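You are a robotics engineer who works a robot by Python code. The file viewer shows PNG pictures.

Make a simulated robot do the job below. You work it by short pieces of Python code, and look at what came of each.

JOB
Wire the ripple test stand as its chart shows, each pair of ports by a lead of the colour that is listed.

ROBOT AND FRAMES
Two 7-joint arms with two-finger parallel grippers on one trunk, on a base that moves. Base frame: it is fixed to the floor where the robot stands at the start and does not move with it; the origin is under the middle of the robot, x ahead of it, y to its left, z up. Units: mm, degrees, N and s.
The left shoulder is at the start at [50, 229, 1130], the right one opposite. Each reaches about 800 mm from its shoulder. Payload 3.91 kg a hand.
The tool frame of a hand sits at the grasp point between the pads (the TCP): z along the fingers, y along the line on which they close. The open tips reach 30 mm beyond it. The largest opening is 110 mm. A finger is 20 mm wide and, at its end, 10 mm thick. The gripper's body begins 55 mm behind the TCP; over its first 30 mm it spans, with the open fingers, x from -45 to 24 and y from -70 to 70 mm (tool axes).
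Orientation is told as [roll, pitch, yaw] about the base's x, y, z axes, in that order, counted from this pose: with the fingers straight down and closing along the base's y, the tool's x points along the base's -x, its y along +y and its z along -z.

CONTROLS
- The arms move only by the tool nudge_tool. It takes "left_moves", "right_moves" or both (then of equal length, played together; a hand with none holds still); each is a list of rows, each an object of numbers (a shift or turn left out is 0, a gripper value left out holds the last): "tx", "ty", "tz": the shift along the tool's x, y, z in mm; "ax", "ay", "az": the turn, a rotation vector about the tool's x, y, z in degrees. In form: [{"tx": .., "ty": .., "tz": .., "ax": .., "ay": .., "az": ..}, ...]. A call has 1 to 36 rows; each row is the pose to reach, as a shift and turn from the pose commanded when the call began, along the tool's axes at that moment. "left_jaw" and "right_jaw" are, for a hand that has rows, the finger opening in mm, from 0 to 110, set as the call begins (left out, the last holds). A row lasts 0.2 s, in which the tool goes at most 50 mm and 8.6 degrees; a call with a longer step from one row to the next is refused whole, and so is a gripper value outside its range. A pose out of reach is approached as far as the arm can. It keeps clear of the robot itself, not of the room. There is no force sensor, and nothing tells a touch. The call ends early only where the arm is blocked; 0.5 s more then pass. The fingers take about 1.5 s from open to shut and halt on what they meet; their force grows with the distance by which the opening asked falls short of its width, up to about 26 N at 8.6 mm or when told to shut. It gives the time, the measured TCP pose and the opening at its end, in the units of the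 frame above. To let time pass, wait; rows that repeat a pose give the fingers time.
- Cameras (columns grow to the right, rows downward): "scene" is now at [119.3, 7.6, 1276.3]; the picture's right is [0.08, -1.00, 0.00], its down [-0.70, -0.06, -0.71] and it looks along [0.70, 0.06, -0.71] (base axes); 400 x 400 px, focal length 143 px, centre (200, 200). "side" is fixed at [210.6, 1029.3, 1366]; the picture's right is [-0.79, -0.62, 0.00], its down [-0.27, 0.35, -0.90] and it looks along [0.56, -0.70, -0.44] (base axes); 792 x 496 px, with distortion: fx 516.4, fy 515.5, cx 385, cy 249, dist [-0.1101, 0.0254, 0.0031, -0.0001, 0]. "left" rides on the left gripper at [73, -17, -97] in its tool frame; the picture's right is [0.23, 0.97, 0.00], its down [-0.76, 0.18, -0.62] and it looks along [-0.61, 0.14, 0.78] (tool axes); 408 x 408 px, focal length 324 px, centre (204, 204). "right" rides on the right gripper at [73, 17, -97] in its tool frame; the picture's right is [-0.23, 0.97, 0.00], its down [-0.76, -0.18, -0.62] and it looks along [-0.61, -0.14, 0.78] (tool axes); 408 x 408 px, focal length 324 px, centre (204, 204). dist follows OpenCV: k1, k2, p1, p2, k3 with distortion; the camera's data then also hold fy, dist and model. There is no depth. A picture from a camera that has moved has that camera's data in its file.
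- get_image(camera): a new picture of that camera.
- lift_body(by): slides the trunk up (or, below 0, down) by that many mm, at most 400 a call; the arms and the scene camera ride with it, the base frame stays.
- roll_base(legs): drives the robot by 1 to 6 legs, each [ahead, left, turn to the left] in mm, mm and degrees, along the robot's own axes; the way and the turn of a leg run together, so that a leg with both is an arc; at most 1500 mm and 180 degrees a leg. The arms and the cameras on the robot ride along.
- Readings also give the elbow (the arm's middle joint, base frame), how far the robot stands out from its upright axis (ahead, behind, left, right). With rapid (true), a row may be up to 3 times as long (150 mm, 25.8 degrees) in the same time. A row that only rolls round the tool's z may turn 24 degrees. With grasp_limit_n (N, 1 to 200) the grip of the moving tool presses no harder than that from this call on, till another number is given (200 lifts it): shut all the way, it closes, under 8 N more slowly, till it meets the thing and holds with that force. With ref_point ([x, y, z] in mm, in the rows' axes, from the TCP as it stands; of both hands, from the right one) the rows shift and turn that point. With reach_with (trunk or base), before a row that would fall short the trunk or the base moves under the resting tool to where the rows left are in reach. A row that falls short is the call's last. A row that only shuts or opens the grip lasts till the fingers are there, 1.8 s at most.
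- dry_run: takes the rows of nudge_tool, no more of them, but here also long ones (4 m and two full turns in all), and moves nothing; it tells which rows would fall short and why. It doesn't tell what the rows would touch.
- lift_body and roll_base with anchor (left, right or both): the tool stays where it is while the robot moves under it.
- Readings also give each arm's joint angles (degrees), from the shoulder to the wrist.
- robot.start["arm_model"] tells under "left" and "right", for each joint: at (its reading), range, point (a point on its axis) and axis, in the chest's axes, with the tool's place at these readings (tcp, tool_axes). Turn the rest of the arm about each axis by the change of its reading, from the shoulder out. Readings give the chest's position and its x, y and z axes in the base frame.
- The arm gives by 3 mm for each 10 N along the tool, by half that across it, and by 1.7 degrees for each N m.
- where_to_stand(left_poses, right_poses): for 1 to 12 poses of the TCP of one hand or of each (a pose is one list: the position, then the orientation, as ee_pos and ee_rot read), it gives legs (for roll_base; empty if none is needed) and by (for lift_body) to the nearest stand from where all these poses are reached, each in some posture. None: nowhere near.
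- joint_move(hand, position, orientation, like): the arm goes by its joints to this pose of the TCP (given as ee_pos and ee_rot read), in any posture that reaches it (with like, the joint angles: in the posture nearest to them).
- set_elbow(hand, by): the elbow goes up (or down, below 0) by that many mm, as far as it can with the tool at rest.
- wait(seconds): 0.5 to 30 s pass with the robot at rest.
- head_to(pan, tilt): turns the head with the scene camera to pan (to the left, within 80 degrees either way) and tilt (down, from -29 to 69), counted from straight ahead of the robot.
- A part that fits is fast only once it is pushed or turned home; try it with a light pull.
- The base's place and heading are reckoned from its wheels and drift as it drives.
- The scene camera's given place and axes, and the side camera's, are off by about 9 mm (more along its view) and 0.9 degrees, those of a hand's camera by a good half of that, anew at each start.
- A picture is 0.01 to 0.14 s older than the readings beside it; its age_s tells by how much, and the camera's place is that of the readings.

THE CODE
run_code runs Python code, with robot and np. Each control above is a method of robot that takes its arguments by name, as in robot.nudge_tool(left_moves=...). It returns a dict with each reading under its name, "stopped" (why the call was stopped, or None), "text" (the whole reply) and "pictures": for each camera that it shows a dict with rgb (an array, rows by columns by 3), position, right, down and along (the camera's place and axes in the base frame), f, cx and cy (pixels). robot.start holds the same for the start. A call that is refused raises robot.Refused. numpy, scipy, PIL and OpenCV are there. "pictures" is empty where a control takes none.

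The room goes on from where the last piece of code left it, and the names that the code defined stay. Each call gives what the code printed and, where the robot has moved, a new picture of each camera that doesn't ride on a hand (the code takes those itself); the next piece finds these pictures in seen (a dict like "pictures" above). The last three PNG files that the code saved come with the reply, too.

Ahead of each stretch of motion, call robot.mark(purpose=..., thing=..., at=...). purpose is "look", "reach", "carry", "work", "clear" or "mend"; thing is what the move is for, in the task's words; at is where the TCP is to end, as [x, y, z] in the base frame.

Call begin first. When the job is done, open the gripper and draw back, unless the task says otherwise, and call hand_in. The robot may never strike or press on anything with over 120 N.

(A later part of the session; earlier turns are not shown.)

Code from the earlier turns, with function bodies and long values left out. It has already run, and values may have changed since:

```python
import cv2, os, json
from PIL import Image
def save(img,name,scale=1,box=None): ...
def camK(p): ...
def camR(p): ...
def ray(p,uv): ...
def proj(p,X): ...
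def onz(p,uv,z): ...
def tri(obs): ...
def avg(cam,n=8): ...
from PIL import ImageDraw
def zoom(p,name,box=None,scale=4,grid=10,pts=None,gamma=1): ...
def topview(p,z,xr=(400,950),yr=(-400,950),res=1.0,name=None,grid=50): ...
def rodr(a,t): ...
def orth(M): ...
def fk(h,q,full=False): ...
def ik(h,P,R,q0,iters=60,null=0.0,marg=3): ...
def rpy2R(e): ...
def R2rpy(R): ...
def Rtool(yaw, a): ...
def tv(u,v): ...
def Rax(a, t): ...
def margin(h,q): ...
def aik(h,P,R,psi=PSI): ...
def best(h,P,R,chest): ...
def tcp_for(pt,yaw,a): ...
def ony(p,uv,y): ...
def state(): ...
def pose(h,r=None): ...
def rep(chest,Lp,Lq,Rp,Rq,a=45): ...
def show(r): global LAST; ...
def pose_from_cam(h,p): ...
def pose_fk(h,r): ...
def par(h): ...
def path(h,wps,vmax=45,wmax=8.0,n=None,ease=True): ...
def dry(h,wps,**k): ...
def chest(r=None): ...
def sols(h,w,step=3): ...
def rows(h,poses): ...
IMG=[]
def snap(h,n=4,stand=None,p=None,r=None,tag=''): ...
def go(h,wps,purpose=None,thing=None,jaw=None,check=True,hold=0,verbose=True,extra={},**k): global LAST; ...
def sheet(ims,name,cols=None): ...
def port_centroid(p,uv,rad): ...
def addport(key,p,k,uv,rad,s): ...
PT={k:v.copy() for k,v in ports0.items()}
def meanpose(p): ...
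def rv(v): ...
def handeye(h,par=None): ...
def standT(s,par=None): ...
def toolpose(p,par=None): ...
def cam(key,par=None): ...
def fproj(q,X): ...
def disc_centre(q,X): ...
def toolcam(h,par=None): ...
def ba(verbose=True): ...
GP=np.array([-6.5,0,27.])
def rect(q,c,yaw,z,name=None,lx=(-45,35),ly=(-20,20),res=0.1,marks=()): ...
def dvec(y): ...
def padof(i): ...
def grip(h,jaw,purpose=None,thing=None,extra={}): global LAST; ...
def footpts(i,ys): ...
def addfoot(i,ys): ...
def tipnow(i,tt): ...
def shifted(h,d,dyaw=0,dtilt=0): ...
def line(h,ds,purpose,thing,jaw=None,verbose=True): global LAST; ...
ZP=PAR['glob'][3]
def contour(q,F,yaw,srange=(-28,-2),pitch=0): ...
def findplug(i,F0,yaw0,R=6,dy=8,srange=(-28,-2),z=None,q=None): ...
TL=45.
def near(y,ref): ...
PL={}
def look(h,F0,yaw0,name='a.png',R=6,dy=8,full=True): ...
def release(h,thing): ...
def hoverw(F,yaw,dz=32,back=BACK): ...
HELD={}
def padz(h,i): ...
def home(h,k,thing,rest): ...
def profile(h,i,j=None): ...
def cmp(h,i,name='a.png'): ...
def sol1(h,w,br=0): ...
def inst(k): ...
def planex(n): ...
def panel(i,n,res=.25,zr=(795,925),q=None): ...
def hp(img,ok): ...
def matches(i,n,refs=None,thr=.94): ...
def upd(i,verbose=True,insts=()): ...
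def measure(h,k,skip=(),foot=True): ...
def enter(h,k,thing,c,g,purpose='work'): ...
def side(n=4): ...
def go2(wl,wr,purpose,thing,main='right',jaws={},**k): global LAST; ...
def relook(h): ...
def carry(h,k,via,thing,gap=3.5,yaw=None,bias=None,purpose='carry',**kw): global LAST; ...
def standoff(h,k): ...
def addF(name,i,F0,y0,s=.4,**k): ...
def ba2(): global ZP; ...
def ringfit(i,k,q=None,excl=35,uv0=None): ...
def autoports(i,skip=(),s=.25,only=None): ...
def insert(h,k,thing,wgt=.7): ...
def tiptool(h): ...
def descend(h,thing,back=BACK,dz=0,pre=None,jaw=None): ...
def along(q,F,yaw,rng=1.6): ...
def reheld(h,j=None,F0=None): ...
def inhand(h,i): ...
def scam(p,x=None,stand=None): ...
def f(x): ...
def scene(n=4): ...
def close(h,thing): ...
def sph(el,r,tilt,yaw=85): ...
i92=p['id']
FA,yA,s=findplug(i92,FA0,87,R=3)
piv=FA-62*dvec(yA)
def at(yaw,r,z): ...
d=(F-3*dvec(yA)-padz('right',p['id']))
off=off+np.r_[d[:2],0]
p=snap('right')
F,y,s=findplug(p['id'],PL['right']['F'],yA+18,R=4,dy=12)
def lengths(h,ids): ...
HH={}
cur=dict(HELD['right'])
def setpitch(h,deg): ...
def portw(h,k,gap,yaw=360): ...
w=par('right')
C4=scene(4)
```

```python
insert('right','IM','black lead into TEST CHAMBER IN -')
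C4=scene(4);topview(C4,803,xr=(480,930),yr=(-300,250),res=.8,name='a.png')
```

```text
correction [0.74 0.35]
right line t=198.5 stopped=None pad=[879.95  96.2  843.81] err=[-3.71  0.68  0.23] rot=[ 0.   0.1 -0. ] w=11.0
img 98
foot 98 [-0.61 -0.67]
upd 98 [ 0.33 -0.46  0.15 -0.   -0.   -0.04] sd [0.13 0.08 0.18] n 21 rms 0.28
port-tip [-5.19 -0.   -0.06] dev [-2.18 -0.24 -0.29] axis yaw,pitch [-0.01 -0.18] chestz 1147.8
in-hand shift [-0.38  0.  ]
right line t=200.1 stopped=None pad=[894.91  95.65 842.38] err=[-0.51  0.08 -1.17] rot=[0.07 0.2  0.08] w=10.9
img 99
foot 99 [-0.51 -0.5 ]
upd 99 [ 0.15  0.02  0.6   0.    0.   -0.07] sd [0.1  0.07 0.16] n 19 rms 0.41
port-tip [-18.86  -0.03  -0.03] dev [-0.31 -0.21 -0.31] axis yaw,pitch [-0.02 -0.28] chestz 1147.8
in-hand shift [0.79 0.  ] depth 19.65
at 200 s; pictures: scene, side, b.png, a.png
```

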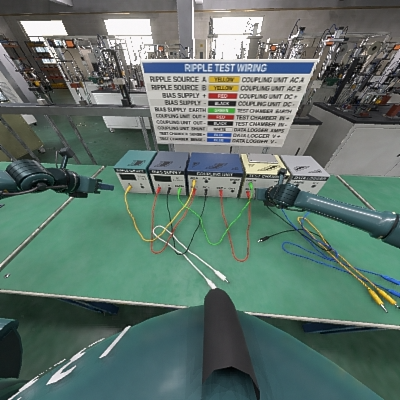

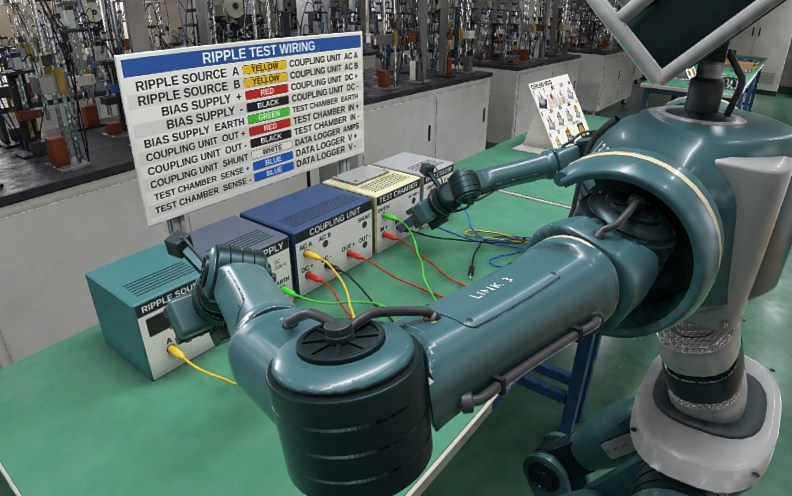

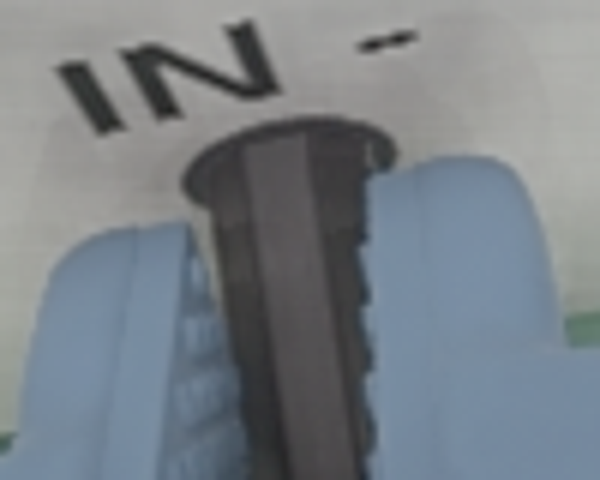

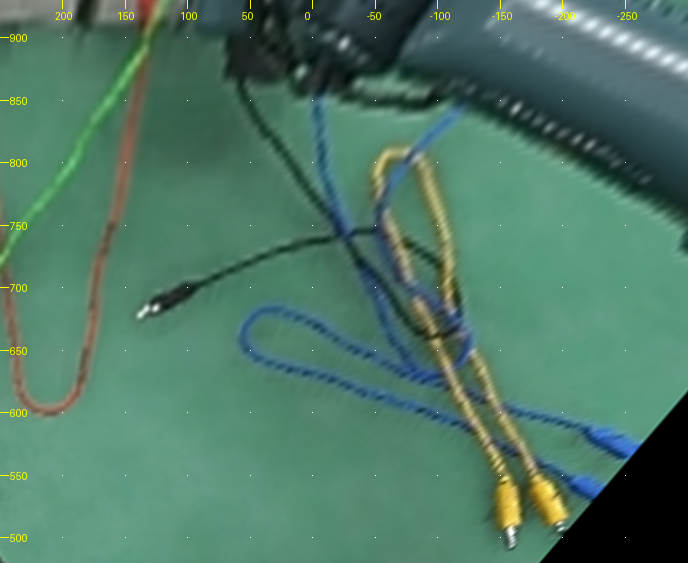

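```python
def gapview(i,k):
    q=cam(i);a=np.arange(4,-8,-.03);b=np.arange(9,-9,-.06)
    X=PT[k]+[0,0,6]+a[:,None,None]*np.array([1,0,0])+b[None,:,None]*np.array([0,1,0]);uv=(fproj(q,X)-.5).astype(np.float32)
    img=cv2.remap(q['rgb'],uv[...,0],uv[...,1],cv2.INTER_CUBIC);im=Image.fromarray((255*(img/255.)**.55).astype(np.uint8));d=ImageDraw.Draw(im)
    for t in range(-7,4): y=(4-t)/.03;d.line([0,y,10,y],fill=(255,255,0));d.text((12,y-5),str(t),fill=(255,255,0))
    d.line([60,4/.03,100,4/.03],fill=(255,0,255));d.text((200,380),f'{k} {i}',fill=(255,255,0));return im
sheet([gapview(99,'IM'),gapview(91,'SM'),gapview(62,'OP'),gapview(12,'DCM'),gapview(19,'BM')],'a.png')
```

```text
at 200 s; pictures: a.png
```

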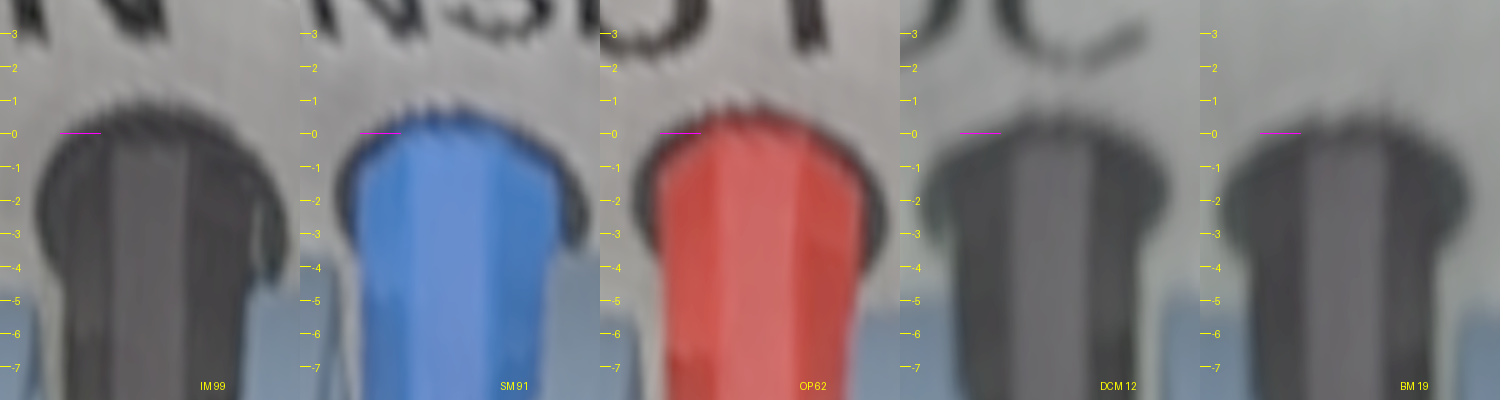

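```python
import inspect
print(par('right'),par('left'))
```

```text
[895.5   95.52 843.61   0.    49.2 ] [790. 720. 935. 350.  45.]
at 200 s; pictures: none, as the robot has not moved
```

```python
s=scene(6);topview(s,803,xr=(440,940),yr=(-400,400),res=.6,name='a.png')
p=snap('right');i=p['id'];print(i)
sheet([gapview(i,'IM'),zoom(p,None,(0,0,408,408),1,grid=0,gamma=.8)],'b.png')
sd=side(4);zoom(sd,'c.png',(150,80,792,496),2,grid=0)
```

```text
100
at 200 s; pictures: a.png, b.png, c.png
```

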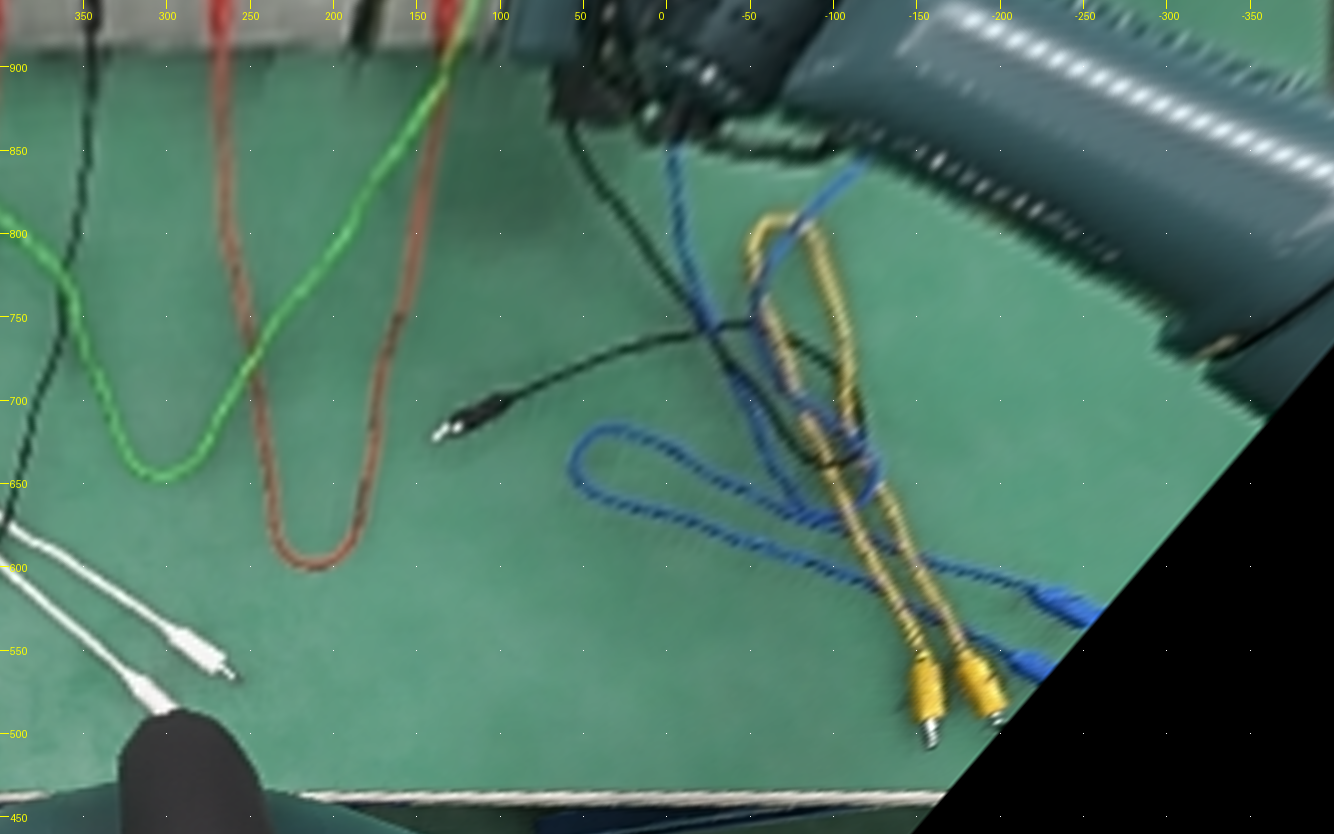

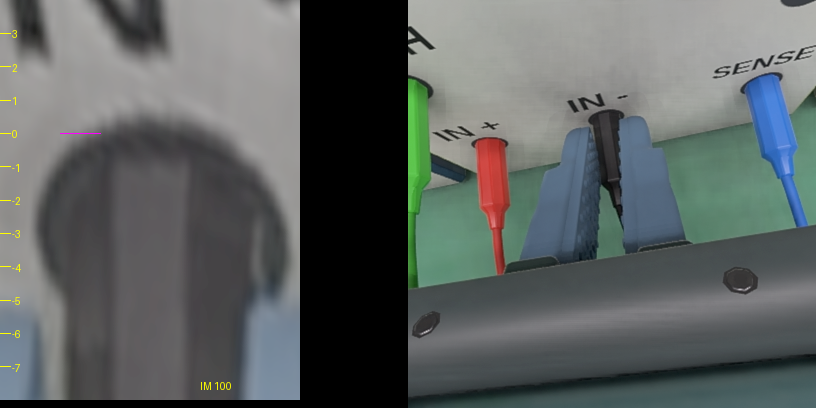

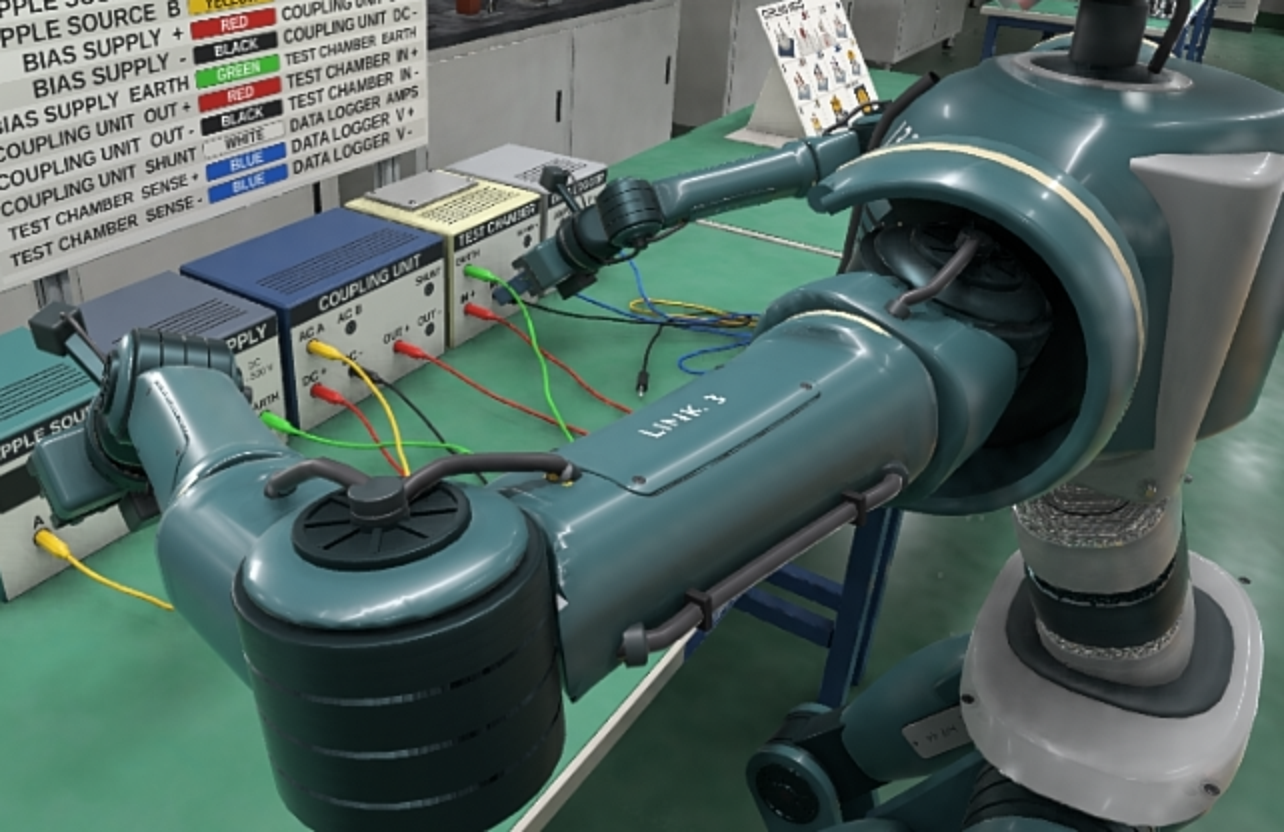

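```python
release('right','black lead')
p=snap('right');i=p['id']
sheet([gapview(100,'IM'),gapview(i,'IM'),gapview(i,'IP'),gapview(i,'SM')],'a.png')
s=scene(6)
IMG.append(dict(hand='scene'));IMG.pop()
F0,y0,sc=findplug(None,np.array([683,125,ZP]),115,R=9,dy=12,q=s);print(F0,y0,sc)
rect(s,F0,y0,ZP,'b.png',lx=(-55,35),ly=(-40,40),res=.2,marks=(0,-30))
w0=par('right')
wps=[[w0[0]-25,w0[1],w0[2]+30,0,48],[770,95,895,55,45],hoverw(F0,y0)]
dry('right',wps);print(sol1('right',hoverw(F0,y0,0)))
```

```text
grip right t 200.9 w 32.0 err [-0.61 -0.12 -0.97] None
[681.84 129.73 805.2 ] 116.7483353123295 94.63306527980275
18 rows: every row is in reach
m38 [64, 52, -84, 79, 123, -77, 78] ez1059[961,1172] | m44 [76, 52, -103, 79, -46, 71, -107] ez1093[961,1164]
at 201 s; pictures: scene, side, a.png, b.png
```

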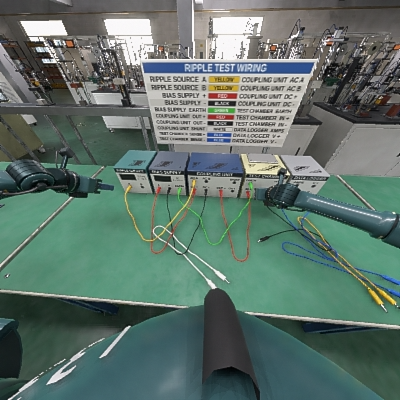

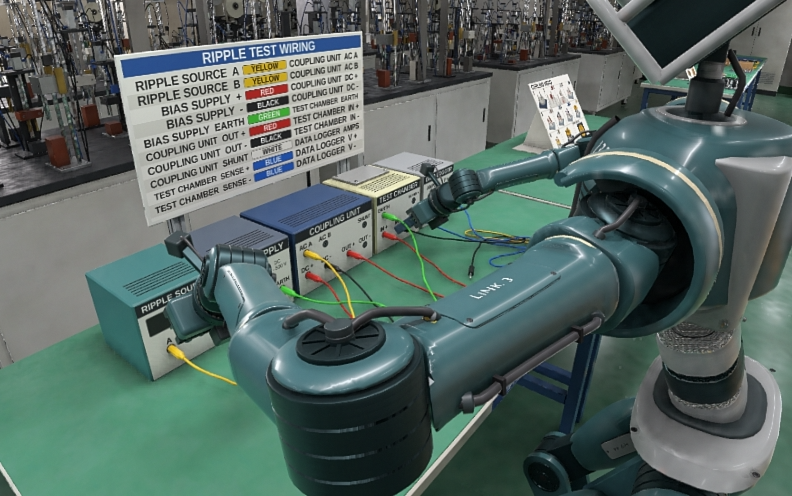

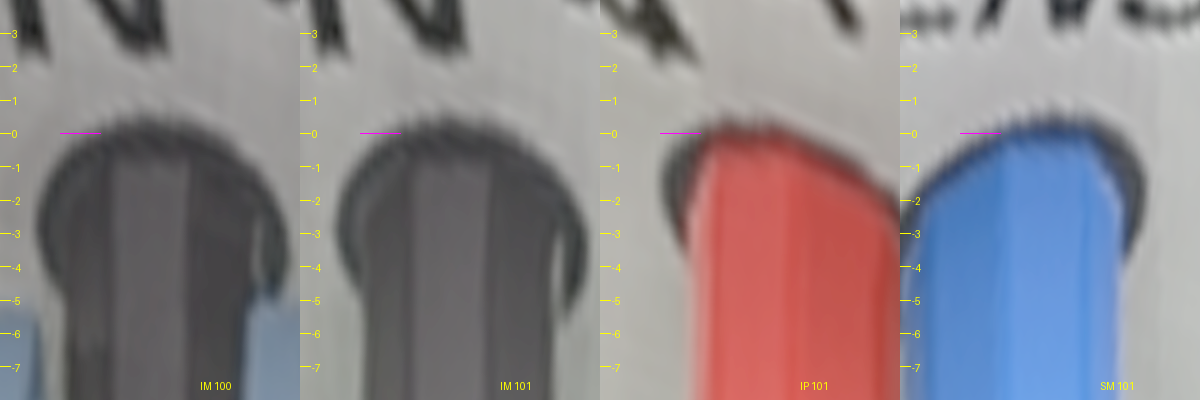

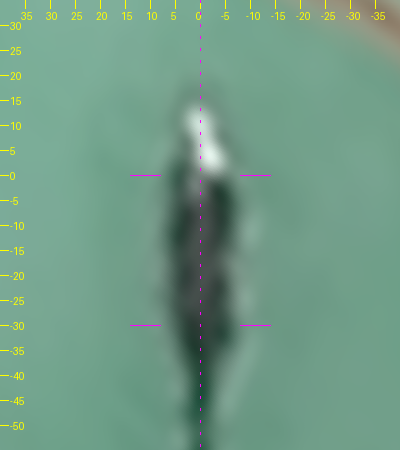

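```python
def seen_ids(k,rmax=70):
    o=[]
    for p in IMG:
        if p.get('hand') in('left','right') and 'poses' in p:
            P,R=toolpose(p);pad=P+R@GP
            if abs(pad[1]-PT[k][1])<rmax and pad[0]>860: o.append((p['id'],p['hand'][0],pad.round(0).tolist(),p['w']))
    return o
print(seen_ids('DCM',10));print(seen_ids('BM',10));print(seen_ids('IM',10))
def prof(i,k,dy=0):
    q=cam(i);a=np.arange(3,-5,-.1);b=np.linspace(-1.5,1.5,7)+dy
    X=PT[k]+[0,0,6]+a[:,None,None]*np.array([1,0,0])+b[None,:,None]*np.array([0,1,0]);uv=(fproj(q,X)-.5).astype(np.float32)
    return a,cv2.remap(q['rgb'].astype(np.float32),uv[...,0],uv[...,1],cv2.INTER_CUBIC).mean((1,2))
```

```text
[(9, 'l', [872.0, 345.0, 844.0], 11.1), (10, 'l', [881.0, 346.0, 843.0], 11.1), (11, 'l', [893.0, 346.0, 843.0], 11.1), (12, 'l', [895.0, 346.0, 843.0], 11.1), (13, 'l', [895.0, 346.0, 843.0], 11.1)]
[(17, 'l', [870.0, 521.0, 843.0], 10.8), (18, 'l', [881.0, 521.0, 844.0], 10.8), (19, 'l', [894.0, 521.0, 844.0], 10.8)]
[(97, 'r', [870.0, 94.0, 843.0], 11.0), (98, 'r', [882.0, 95.0, 843.0], 11.0), (99, 'r', [895.0, 95.0, 843.0], 10.9), (100, 'r', [895.0, 95.0, 843.0], 10.9), (101, 'r', [895.0, 95.0, 843.0], 32.0)]
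at 201 s; pictures: none, as the robot has not moved
```

```python
sheet([gapview(13,'DCM'),gapview(19,'BM'),gapview(99,'IM'),gapview(101,'IM')],'a.png')
ims=[]
for i,k in((13,'DCM'),(19,'BM'),(99,'IM'),(101,'IM')):
    u=fproj(cam(i),PT[k]);u=np.ravel(u);ims.append(zoom(IMG[i],None,(u[0]-20,u[1]-18,u[0]+20,u[1]+22),8,grid=0,gamma=.5))
    a,v=prof(i,k);print(k,i,np.round(v[15:55:2]).astype(int))
print(a[15:55:2])
sheet(ims,'b.png')
```

```text
DCM 13 [101  99  91  80  66  51  39  32  32  35  40  45  48  50  50  50  50  50  51  51]
BM 19 [103 101  97  88  75  61  47  37  33  34  38  42  45  46  47  47  47  48  48  49]
IM 99 [102  96  80  57  37  25  21  20  23  27  33  38  40  40  39  39  39  40  40  40]
IM 101 [114 113 113 111  99  75  50  33  25  23  23  27  34  40  43  43  43  43  44  44]
[ 1.5  1.3  1.1  0.9  0.7  0.5  0.3  0.1 -0.1 -0.3 -0.5 -0.7 -0.9 -1.1 -1.3 -1.5 -1.7 -1.9 -2.1 -2.3]
at 201 s; pictures: a.png, b.png
```

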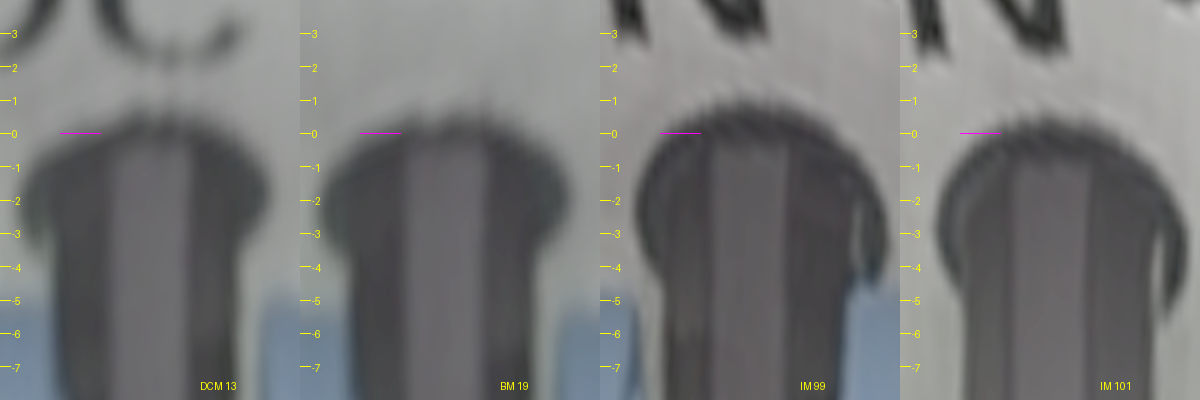

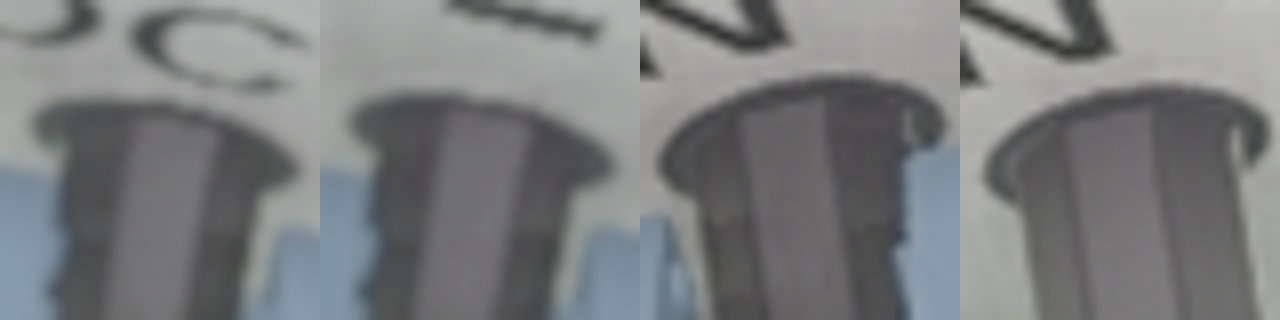

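```python
go('right',wps,'reach','black lead',jaw=28)
F,y=look('right',F0,y0,R=8,dy=12)
```

```text
right n=18 t=205.0 stopped=None pad=[689.77 110.89 836.51] err=[-1.17 -1.02 -0.69] rot=[ 0.06 -0.13 -0.19] w=27.6 q=[68.8, 54.3, -86.9, 82.4, -54.1, 77.5, -99.8] el=[494.0, -144.1, 1077.8] chestz=1149.0
plug img 102 F [686.   129.49 805.2 ] yaw 116.0 score 109 moved [ 4.15 -0.24]
at 205 s; pictures: scene, side, a.png
```

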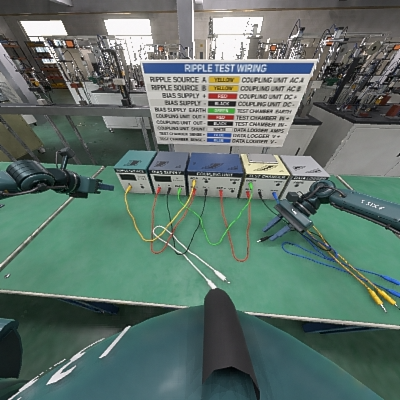

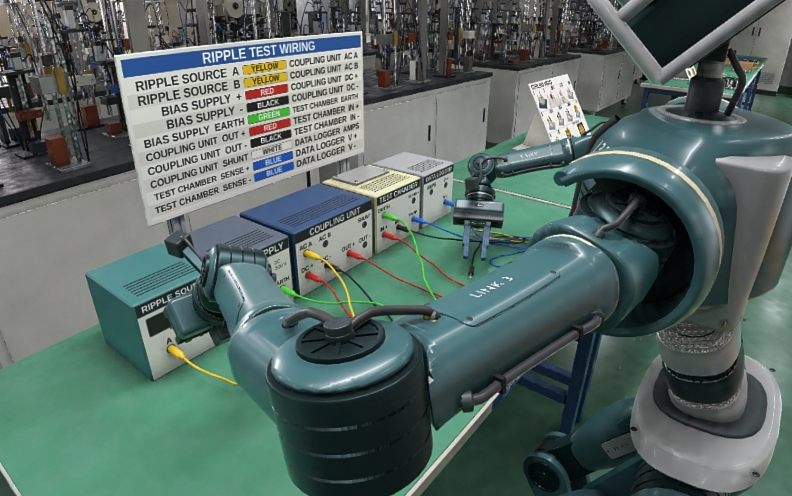

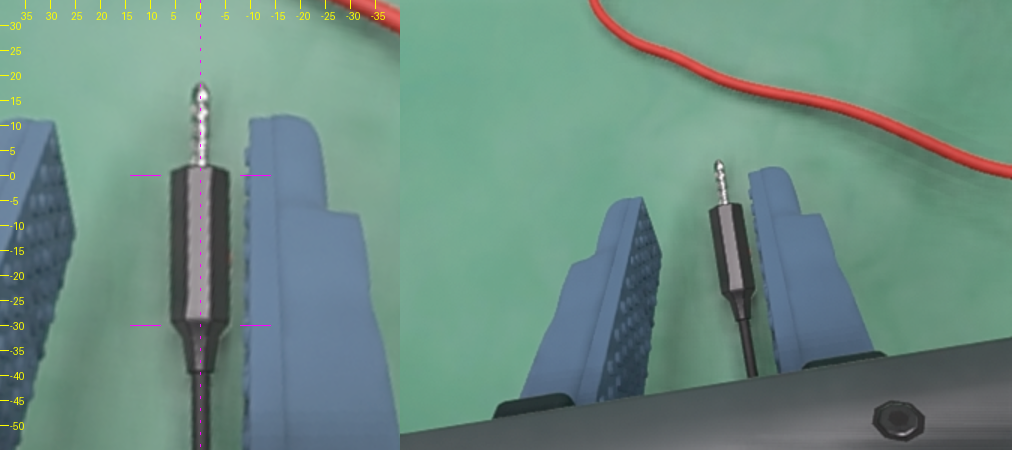

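```python
descend('right','black lead');close('right','black lead')
w0=par('right');print(w0)
carry('right','OM',[[w0[0]+6,w0[1]+4,w0[2]+55,w0[3]-8,45],[765,165,940,58,45],[838,217,912,8,45]],'black lead',gap=5)
```

```text
down img 103 plug rel pad [19.58 -0.36  1.01] dyaw -0.3 score 106 shift [ 0.15 -0.39  0.  ]
grip right t 206.8 w 11.0 err [-0.42 -0.97 -0.99] None
held img 104 [19.82 -0.12  0.59]
[695.34 111.99 804.6  116.1   45.  ]
right n=22 t=211.5 stopped=None w=11.0 q=[74.7, 29.1, -95.8, 92.6, -149.7, 63.8, 81.0] el=[580.2, -38.0, 1070.8]
img 105 OM[1.06 1.96]
foot 105 [-1.53 -1.38]
upd 105 [ 0.39  0.23  0.94 -0.   -0.02  0.01] sd [0.18 0.16 0.27] n 3 rms 0.38
port-tip [ 6.73 -0.36  0.22] dev [-1.73  0.86 -0.22] axis yaw,pitch [ 0.29 -0.43] chestz 1146.3
in-hand shift [-0.37  0.  ]
at 212 s; pictures: scene, side, a.png
```

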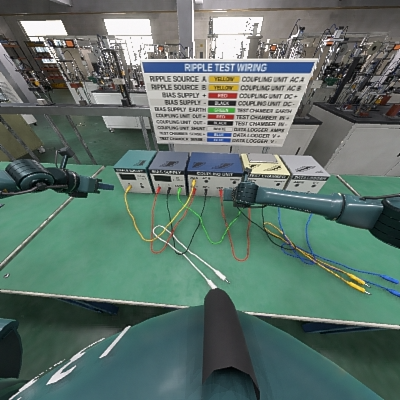

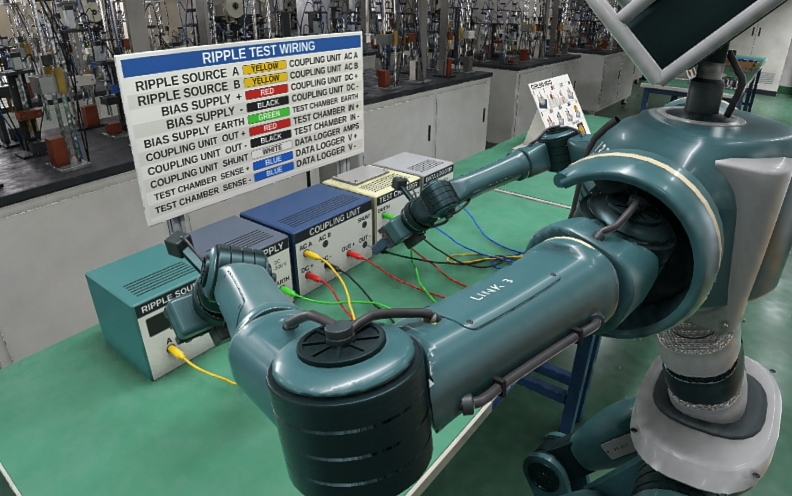

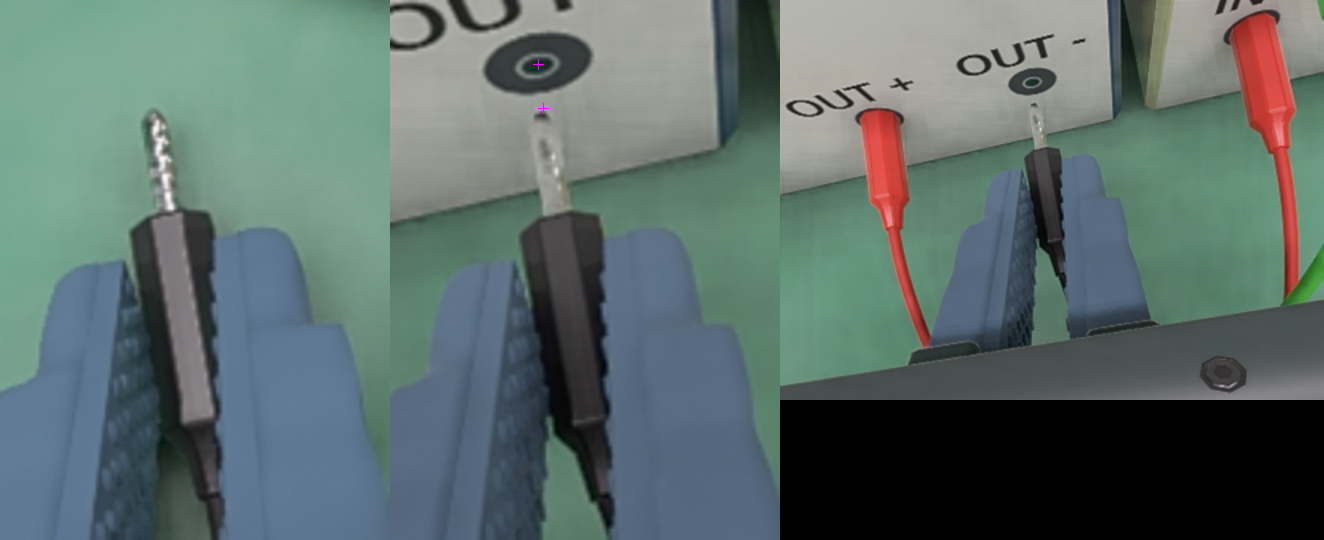

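```python
d=insert('right','OM','black lead')
sheet([gapview(len(IMG)-1,'OM'),gapview(19,'BM')],'a.png')
s=scene(6);topview(s,803,xr=(440,940),yr=(-400,400),res=.6,name='c.png')
```

```text
correction [-0.25  0.15]
right line t=212.7 stopped=None pad=[879.97 219.7  843.64] err=[-3.11 -0.23 -0.48] rot=[0.07 0.3  0.27] w=11.0
img 106
foot 106 [-1.14 -1.17]
upd 106 [ 0.19  0.17  1.07 -0.01 -0.01  0.02] sd [0.09 0.09 0.14] n 5 rms 0.33
port-tip [-4.81  0.44 -0.58] dev [-2.93  0.31  0.42] axis yaw,pitch [ 0.35 -0.46] chestz 1146.3
in-hand shift [-0.35  0.  ]
right line t=214.3 stopped=None pad=[895.51 221.27 843.56] err=[ 0.59  1.47 -0.58] rot=[ 0.   0.2 -0.1] w=11.0
img 107 SH[-0.73 -1.63]
upd 107 [-0.79 -0.34  0.63 -0.06 -0.07  0.02] sd [0.07 0.06 0.12] n 6 rms 0.66
port-tip [-18.79   0.21  -0.55] dev [-0.75  0.54  0.4 ] axis yaw,pitch [-0.11 -0.31] chestz 1146.3
in-hand shift [0.53 0.  ] depth 19.32
at 214 s; pictures: scene, side, b.png, a.png, c.png
```

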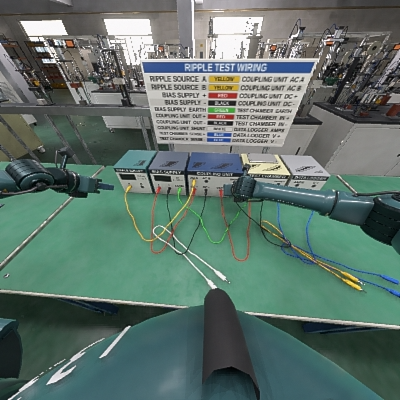

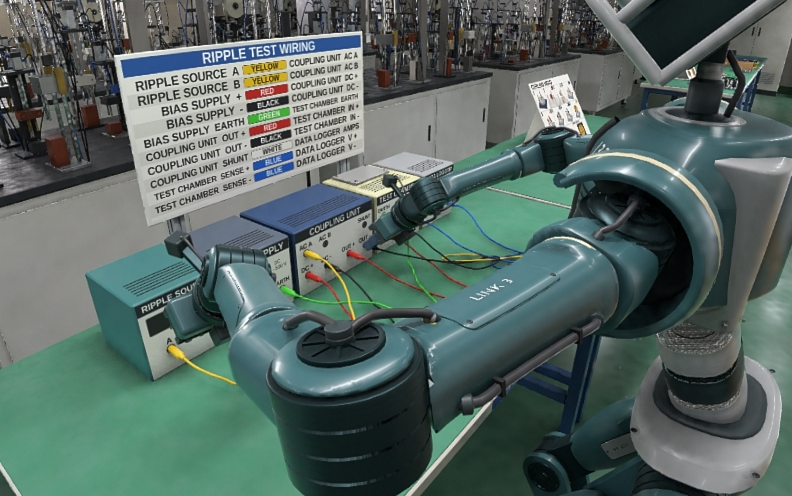

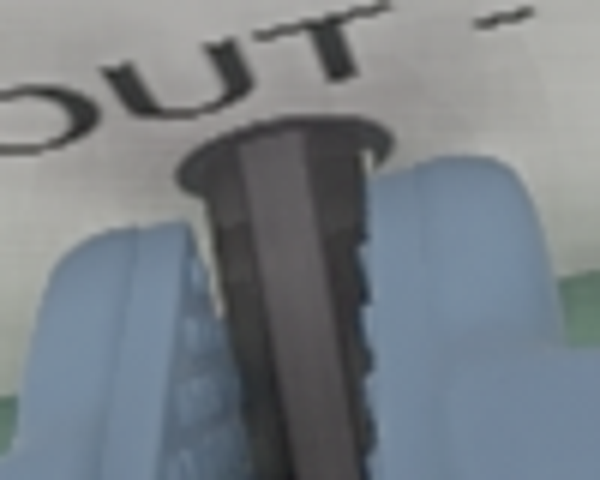

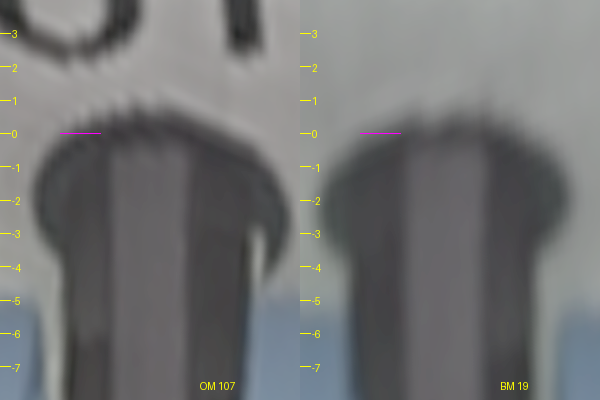

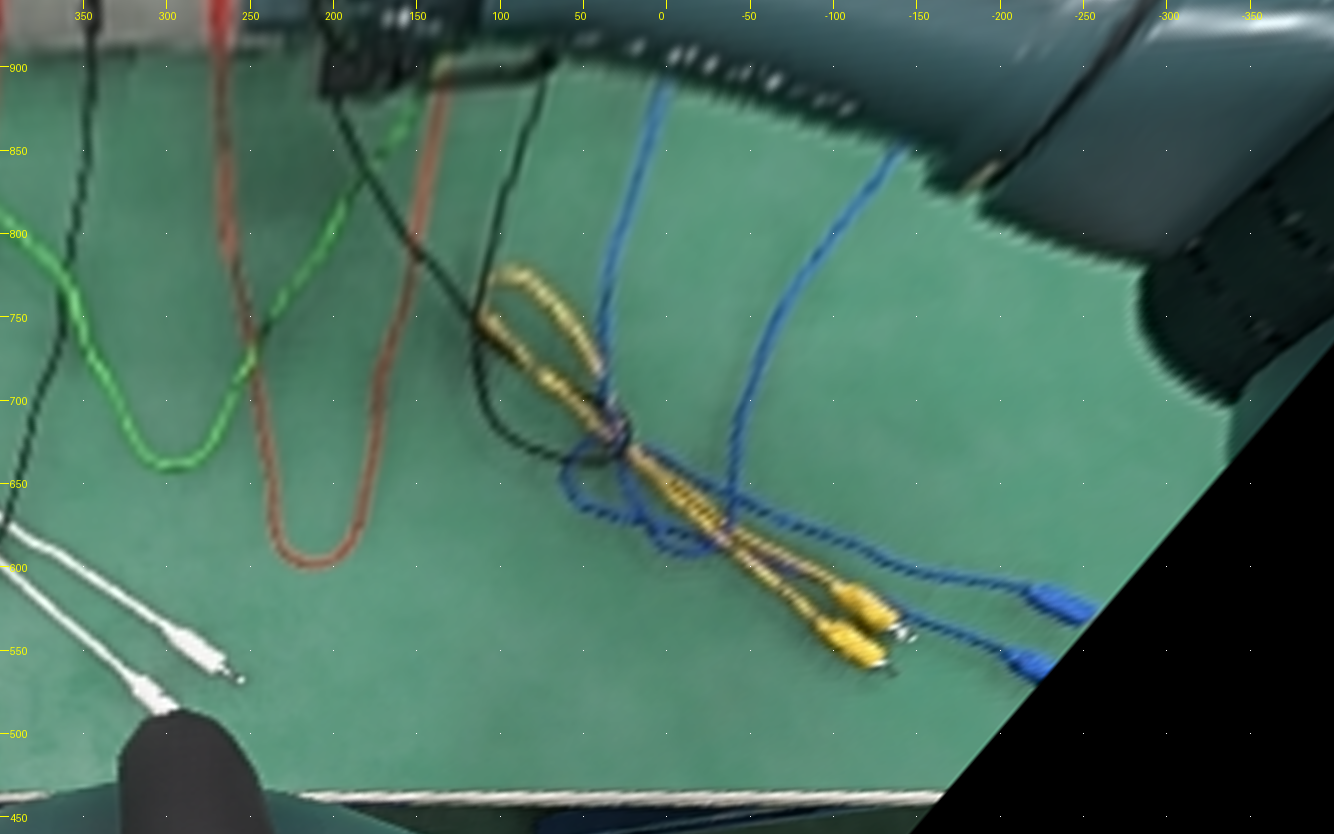

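```python
s=scene(10);topview(s,803,xr=(500,820),yr=(-270,170),res=.35,name='a.png')
for F0_,y_ in(((545,-128),-120),((563,-136),-122)):
    F_,y2_,sc=findplug(None,np.array([*F0_,ZP]),y_,R=9,dy=12,q=s);print(F_,y2_,sc)
    print(sol1('right',hoverw(F_,y2_,0)))
for w in([760,110,985,-60,45],[720,70,960,-90,45],[660,0,900,-110,45]): print(w,sol1('right',w))
print([(j['range']) for j in robot.start['arm_model']['right']['joints']] if 'joints' in robot.start['arm_model']['right'] else robot.start['arm_model']['right'])
```

```text
[ 542.22 -122.33  805.2 ] -133.6847861464903 108.31614085619019
m16 [92, 60, -129, 105, 81, -99, 1] ez1141[1087,1166] | m3 [101, -20, 142, 105, 16, 36, 115] ez1188
[ 564.08 -131.68  805.2 ] -129.29034820135763 83.94629613782166
m16 [92, 59, -128, 102, 79, -99, -4] ez1140[1087,1164] | m3 [101, -20, 141, 102, 13, 35, 114] ez1186[1186,1186]
[760, 110, 985, -60, 45] m20 [118, 23, -125, 106, 78, -95, -43] ez1274[1201,1341] | m20 [118, 23, -125, 106, -102, 95, 137] ez1274[1201,1341]
[720, 70, 960, -90, 45] m15 [117, 21, -130, 99, 94, -100, -24] ez1266[1228,1309] | m15 [117, 21, -130, 99, -86, 100, 156] ez1266[1228,1309]
[660, 0, 900, -110, 45] m13 [110, 34, -134, 103, 93, -100, -9] ez1224[1183,1249] | m2 [117, 27, -145, 103, -79, 91, 170] ez1260
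{'at': [84.79, 38.83, -58.2, 126.4, -75.53, 115.16, -90.3], 'range': [[-66.0, 170.0], [-23.0, 147.0], [-147.0, 147.0], [2.0, 144.0], [-164.0, 164.0], [-115.0, 115.0], [-172.0, 172.0]], 'point': [[50.0, -164.6, 0.0], [50.0, -229.0, 0.0], [122.1, -287.3, -6.6], [302.1, -410.1, -12.4], [321.9, -325.5, 33.0], [323.0, -140.9, 119.8], [323.0, -140.9, 64.8]], 'axis': [[0.0, -1.0, 0.0], [-0.0907, 0.0, -0.9959], [0.7758, -0.627, -0.0707], [-0.252, -0.4105, 0.8763], [0.0053, 0.905, 0.4255], [-1.0, 0.0058, 0.0003], [-0.0003, 0.0003, -1.0]], 'slides': [False, False, False, False, False, False, False], 'tcp': [323.0, -140.8, -70.2], 'tool_axes': [[-1.0, 0.0005, 0.0003], [0.0005, 1.0, 0.0003], [-0.0003, 0.0003, -1.0]]}
at 214 s; pictures: a.png
```

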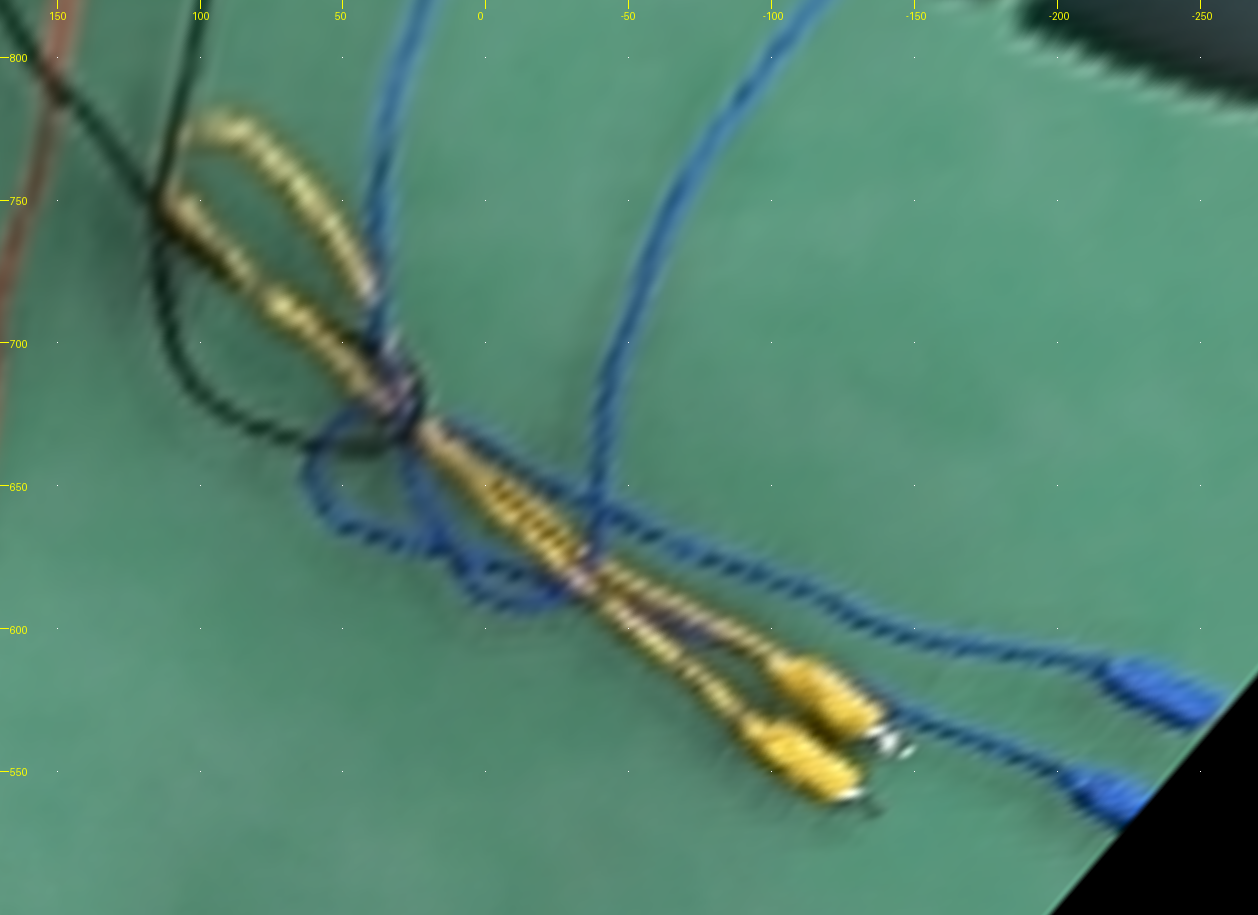

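```python
def bestq(h,w,br,ez=None,ch=None):
    c,C=ch or chest();R=Rtool(w[3],w[4]);P=np.array(w[:3])-R@GP
    q,E=aik(h,C.T@(P-c),C.T@R);Ez=(E[0]@C.T+c)[:,2]
    m=np.where(Ez>960,margin(h,q[br]),-99)
    if ez is not None: m=np.minimum(m,15)-abs(Ez-ez)*.02
    i=m.argmax();return q[br,i],margin(h,q[br,i]),Ez[i]
def simj(h,q0,q1):
    c,C=chest()
    for t in np.linspace(0,1,11):
        q=q0+(q1-q0)*t;P,R=fk(h,q);P=c+C@P;R=C@R
        print(round(t,1),P.round(0),'z axis',R[:,2].round(2),'cam',(P+R@[73,17,-97]).round(0),q.round(0))
for w in([895,345.7,894,0,45],[895,30.6,894,0,45],[895,-119,894,0,45],[895,-49,894,0,45],[895,220.8,894,0,45],[545,275,805,-124,45],[580,-232,805,-115,45],[545,-212,805,-120,45],[553,106,1400,85,100],[595,300,1352,85,95]):
    print(w,sol1('right',w))
q0=bestq('right',[830,215,960,5,50],1,1100);print(q0)
q1=bestq('right',[710,60,985,-105,45],0,1240);print(q1)
simj('right',q0[0],q1[0])
```

```text
[895, 345.7, 894, 0, 45] m30 [78, 7, -90, 75, 35, -71, -103] ez1081[963,1239] | m28 [90, 5, -108, 75, -133, 63, 87] ez1138[1015,1239]
[895, 30.6, 894, 0, 45] m50 [83, 54, -97, 93, 47, -47, -121] ez1119[962,1223] | m32 [92, 52, -110, 93, -132, 43, 65] ez1147[962,1223]
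[895, -119, 894, 0, 45] m24 [100, 62, -123, 80, 76, -25, -148] ez1164[963,1248] | m53 [79, 65, -91, 80, -111, 35, 26] ez1116[963,1248]
[895, -49, 894, 0, 45] m38 [86, 61, -102, 88, 57, -38, -134] ez1131[969,1246] | m41 [86, 61, -102, 88, -123, 38, 46] ez1131[969,1246]
[895, 220.8, 894, 0, 45] m51 [82, 28, -96, 90, 39, -64, -103] ez1105[966,1248] | m30 [97, 24, -117, 90, -134, 54, 89] ez1171[988,1248]
[545, 275, 805, -124, 45] m18 [87, -5, -121, 86, 114, -97, 31] ez1119[1058,1197] | m18 [87, -5, -121, 86, -66, 97, -149] ez1119[1058,1197]
[580, -232, 805, -115, 45] m19 [84, 74, -117, 99, 56, -96, -31] ez1126[1031,1203] | m19 [84, 74, -117, 99, -124, 96, 149] ez1126[1031,1203]
[545, -212, 805, -120, 45] m17 [84, 77, -119, 106, 59, -98, -23] ez1128[1058,1166] | m15 [84, 77, -119, 106, -121, 98, 157] ez1128[1058,1199]
[553, 106, 1400, 85, 100] m11 [59, 66, 3, 112, 153, -61, 161] ez1098[1080,1123] | m32 [59, 75, -5, 112, -15, 57, -30] ez1123[1068,1165]
[595, 300, 1352, 85, 95] m18 [152, 58, -121, 123, -141, -28, 92] ez1299[1157,1340] | m21 [146, 60, -113, 123, 31, 26, -81] ez1285[1040,1340]
(array([  79.03,   38.32,  -84.98,  112.29, -146.2 ,   74.47,   74.33]), np.float64(17.798658791673034), np.float64(1099.3049554081235))
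(array([ 120.26,   20.16, -133.86,   93.04,  105.16, -102.47,  -19.6 ]), np.float64(12.533183928039747), np.float64(1283.4227836898558))
0.0 [814. 214. 982.] z axis [ 0.76  0.07 -0.64] cam [ 788.  194. 1101.] [  79.   38.  -85.  112. -146.   74.   74.]
0.1 [766. 287. 956.] z axis [ 0.48  0.4  -0.78] cam [ 784.  243. 1069.] [  83.   37.  -90.  110. -121.   57.   65.]
0.2 [722. 346. 970.] z axis [ 0.22  0.68 -0.7 ] cam [ 773.  279. 1060.] [ 87.  35. -95. 108. -96.  39.  56.]
0.3 [ 711.  387. 1011.] z axis [ 0.13  0.87 -0.48] cam [ 773.  297. 1067.] [  91.   33. -100.  107.  -71.   21.   46.]
0.4 [ 741.  403. 1054.] z axis [ 0.25  0.93 -0.26] cam [ 789.  292. 1075.] [  96.   31. -105.  105.  -46.    4.   37.]
0.5 [ 801.  387. 1073.] z axis [ 0.52  0.84 -0.17] cam [ 811.  264. 1074.] [ 100.   29. -109.  103.  -21.  -14.   27.]
0.6 [ 859.  335. 1062.] z axis [ 0.78  0.57 -0.24] cam [ 821.  219. 1065.] [ 104.   27. -114.  101.    5.  -32.   18.]
0.7 [ 886.  258. 1029.] z axis [ 0.88  0.18 -0.44] cam [ 808.  168. 1057.] [ 108.   26. -119.   99.   30.  -49.    9.]
0.8 [865. 173. 996.] z axis [ 0.71 -0.24 -0.66] cam [ 773.  125. 1062.] [ 112.   24. -124.   97.   55.  -67.   -1.]
0.9 [799. 106. 985.] z axis [ 0.32 -0.56 -0.77] cam [ 732.  101. 1087.] [ 116.   22. -129.   95.   80.  -85.  -10.]
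1.0 [ 714.   74. 1009.] z axis [-0.18 -0.68 -0.71] cam [ 702.   95. 1129.] [ 120.   20. -134.   93.  105. -102.  -20.]
at 214 s; pictures: none, as the robot has not moved
```

```python
c0,C0=chest()
for nm,F_,y_ in(('y1',np.array([544,-124,ZP]),-127),('y2',np.array([565,-133,ZP]),-126)):
  for dz in(-100,-50,0,50,100,150,200):
    o=[]
    for tl in(38,45,52):
      for dyaw in(0,6,-6):
        w=[*(F_-20*dvec(y_)),y_+dyaw,tl];c=c0+[0,0,dz];R=Rtool(w[3],w[4]);P=np.array(w[:3])-R@GP
        q,E=aik('right',C0.T@(P-c),C0.T@R)
        if q is None: o.append('out');continue
        Ez=(E[0]@C0.T+c)[:,2];m=np.where((Ez>960)&(q[1][:,4]<-30),margin('right',q[1]),-99);i=m.argmax();o.append(f"{m[i]:.0f}({q[1,i,6]:.0f},e{Ez[i]:.0f})")
    print(nm,dz,o)
```

```text
y1 -100 ['1(171,e1055)', '4(168,e1072)', '-3(175,e1037)', '-2(174,e1061)', '0(172,e1079)', '-5(177,e1044)', '-5(177,e1065)', '-3(175,e1082)', '-7(179,e1135)']
y1 -50 ['1(171,e1060)', '4(168,e1077)', '-2(174,e1044)', '-2(174,e1066)', '-0(172,e1082)', '-4(176,e1050)', '-5(177,e1070)', '-3(174,e1070)', '-7(179,e1054)']
y1 0 ['3(169,e1067)', '5(167,e1082)', '-0(171,e1052)', '-1(173,e1073)', '1(171,e1087)', '-3(174,e1058)', '-3(175,e1076)', '-2(173,e1076)', '-5(177,e1062)']
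y1 50 ['5(167,e1077)', '7(165,e1091)', '2(168,e1064)', '2(170,e1082)', '3(169,e1095)', '-1(171,e1069)', '-1(173,e1084)', '-0(170,e1084)', '-3(174,e1072)']
y1 100 ['8(164,e1091)', '10(162,e1103)', '5(165,e1080)', '5(167,e1095)', '6(166,e1106)', '3(168,e1084)', '2(170,e1096)', '3(169,e1107)', '0(172,e1096)']
y1 150 ['12(160,e1108)', '13(159,e1118)', '10(161,e1099)', '9(163,e1111)', '10(161,e1111)', '7(164,e1102)', '6(166,e1111)', '7(164,e1111)', '4(166,e1103)']
y1 200 ['15(157,e1130)', '15(156,e1137)', '14(158,e1122)', '13(158,e1124)', '14(157,e1131)', '12(160,e1125)', '11(160,e1124)', '12(160,e1130)', '10(162,e1125)']
y2 -100 ['4(168,e1070)', '7(165,e1088)', '1(171,e1053)', '1(171,e1076)', '4(168,e1093)', '-1(173,e1059)', '-1(173,e1079)', '1(171,e1095)', '-3(175,e1131)']
y2 -50 ['4(168,e1076)', '6(166,e1092)', '1(171,e1059)', '1(171,e1081)', '3(168,e1082)', '-1(173,e1065)', '-1(173,e1083)', '1(171,e1084)', '-3(175,e1068)']
y2 0 ['5(167,e1082)', '7(163,e1082)', '3(169,e1067)', '2(170,e1087)', '4(167,e1087)', '0(172,e1072)', '-0(172,e1089)', '1(170,e1089)', '-2(174,e1075)']
y2 50 ['7(165,e1091)', '9(161,e1091)', '5(167,e1078)', '4(168,e1095)', '6(165,e1095)', '3(169,e1082)', '2(170,e1096)', '3(168,e1096)', '-0(171,e1084)']
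y2 100 ['10(162,e1103)', '12(159,e1103)', '8(164,e1092)', '7(165,e1106)', '9(162,e1106)', '6(166,e1095)', '5(167,e1106)', '6(165,e1107)', '3(168,e1096)']
y2 150 ['13(157,e1109)', '16(156,e1119)', '12(160,e1110)', '10(160,e1112)', '13(159,e1121)', '9(163,e1112)', '8(164,e1120)', '10(162,e1120)', '7(164,e1112)']
y2 200 ['16(156,e1139)', '17(155,e1146)', '16(155,e1124)', '16(156,e1132)', '16(156,e1139)', '14(157,e1126)', '14(158,e1131)', '14(156,e1131)', '12(160,e1132)']
at 214 s; pictures: none, as the robot has not moved
```

```python
w0=par('right');print(w0)
for L in(130,160,200):
    for F_,y_ in((np.array([544,-124,ZP]),-127),(np.array([565,-133,ZP]),-126),(np.array([544,-124,ZP]),-133)):
        h_=hoverw(F_,y_,0)
        wp=[[w0[0]-40,w0[1],w0[2]+42,0,45],[730,70,975-L,-90,45],[h_[0],h_[1],h_[2]+32-L,h_[3],45],[h_[0],h_[1],h_[2]-L,h_[3],45]]
        ps,_=path('right',wp,vmax=60,wmax=10);r=robot.dry_run(right_moves=rows('right',ps));print(L,y_,len(ps),r['text'][:300])
```

```text
[895.01 219.83 844.2    0.    45.  ]
130 -127 18 every row is in reach
130 -126 18 every row is in reach
130 -133 18 every row is in reach
160 -127 18 every row is in reach
160 -126 17 every row is in reach
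160 -133 18 every row is in reach
200 -127 18 every row is in reach
200 -126 17 every row is in reach
200 -133 18 every row is in reach
at 214 s; pictures: scene, side
```

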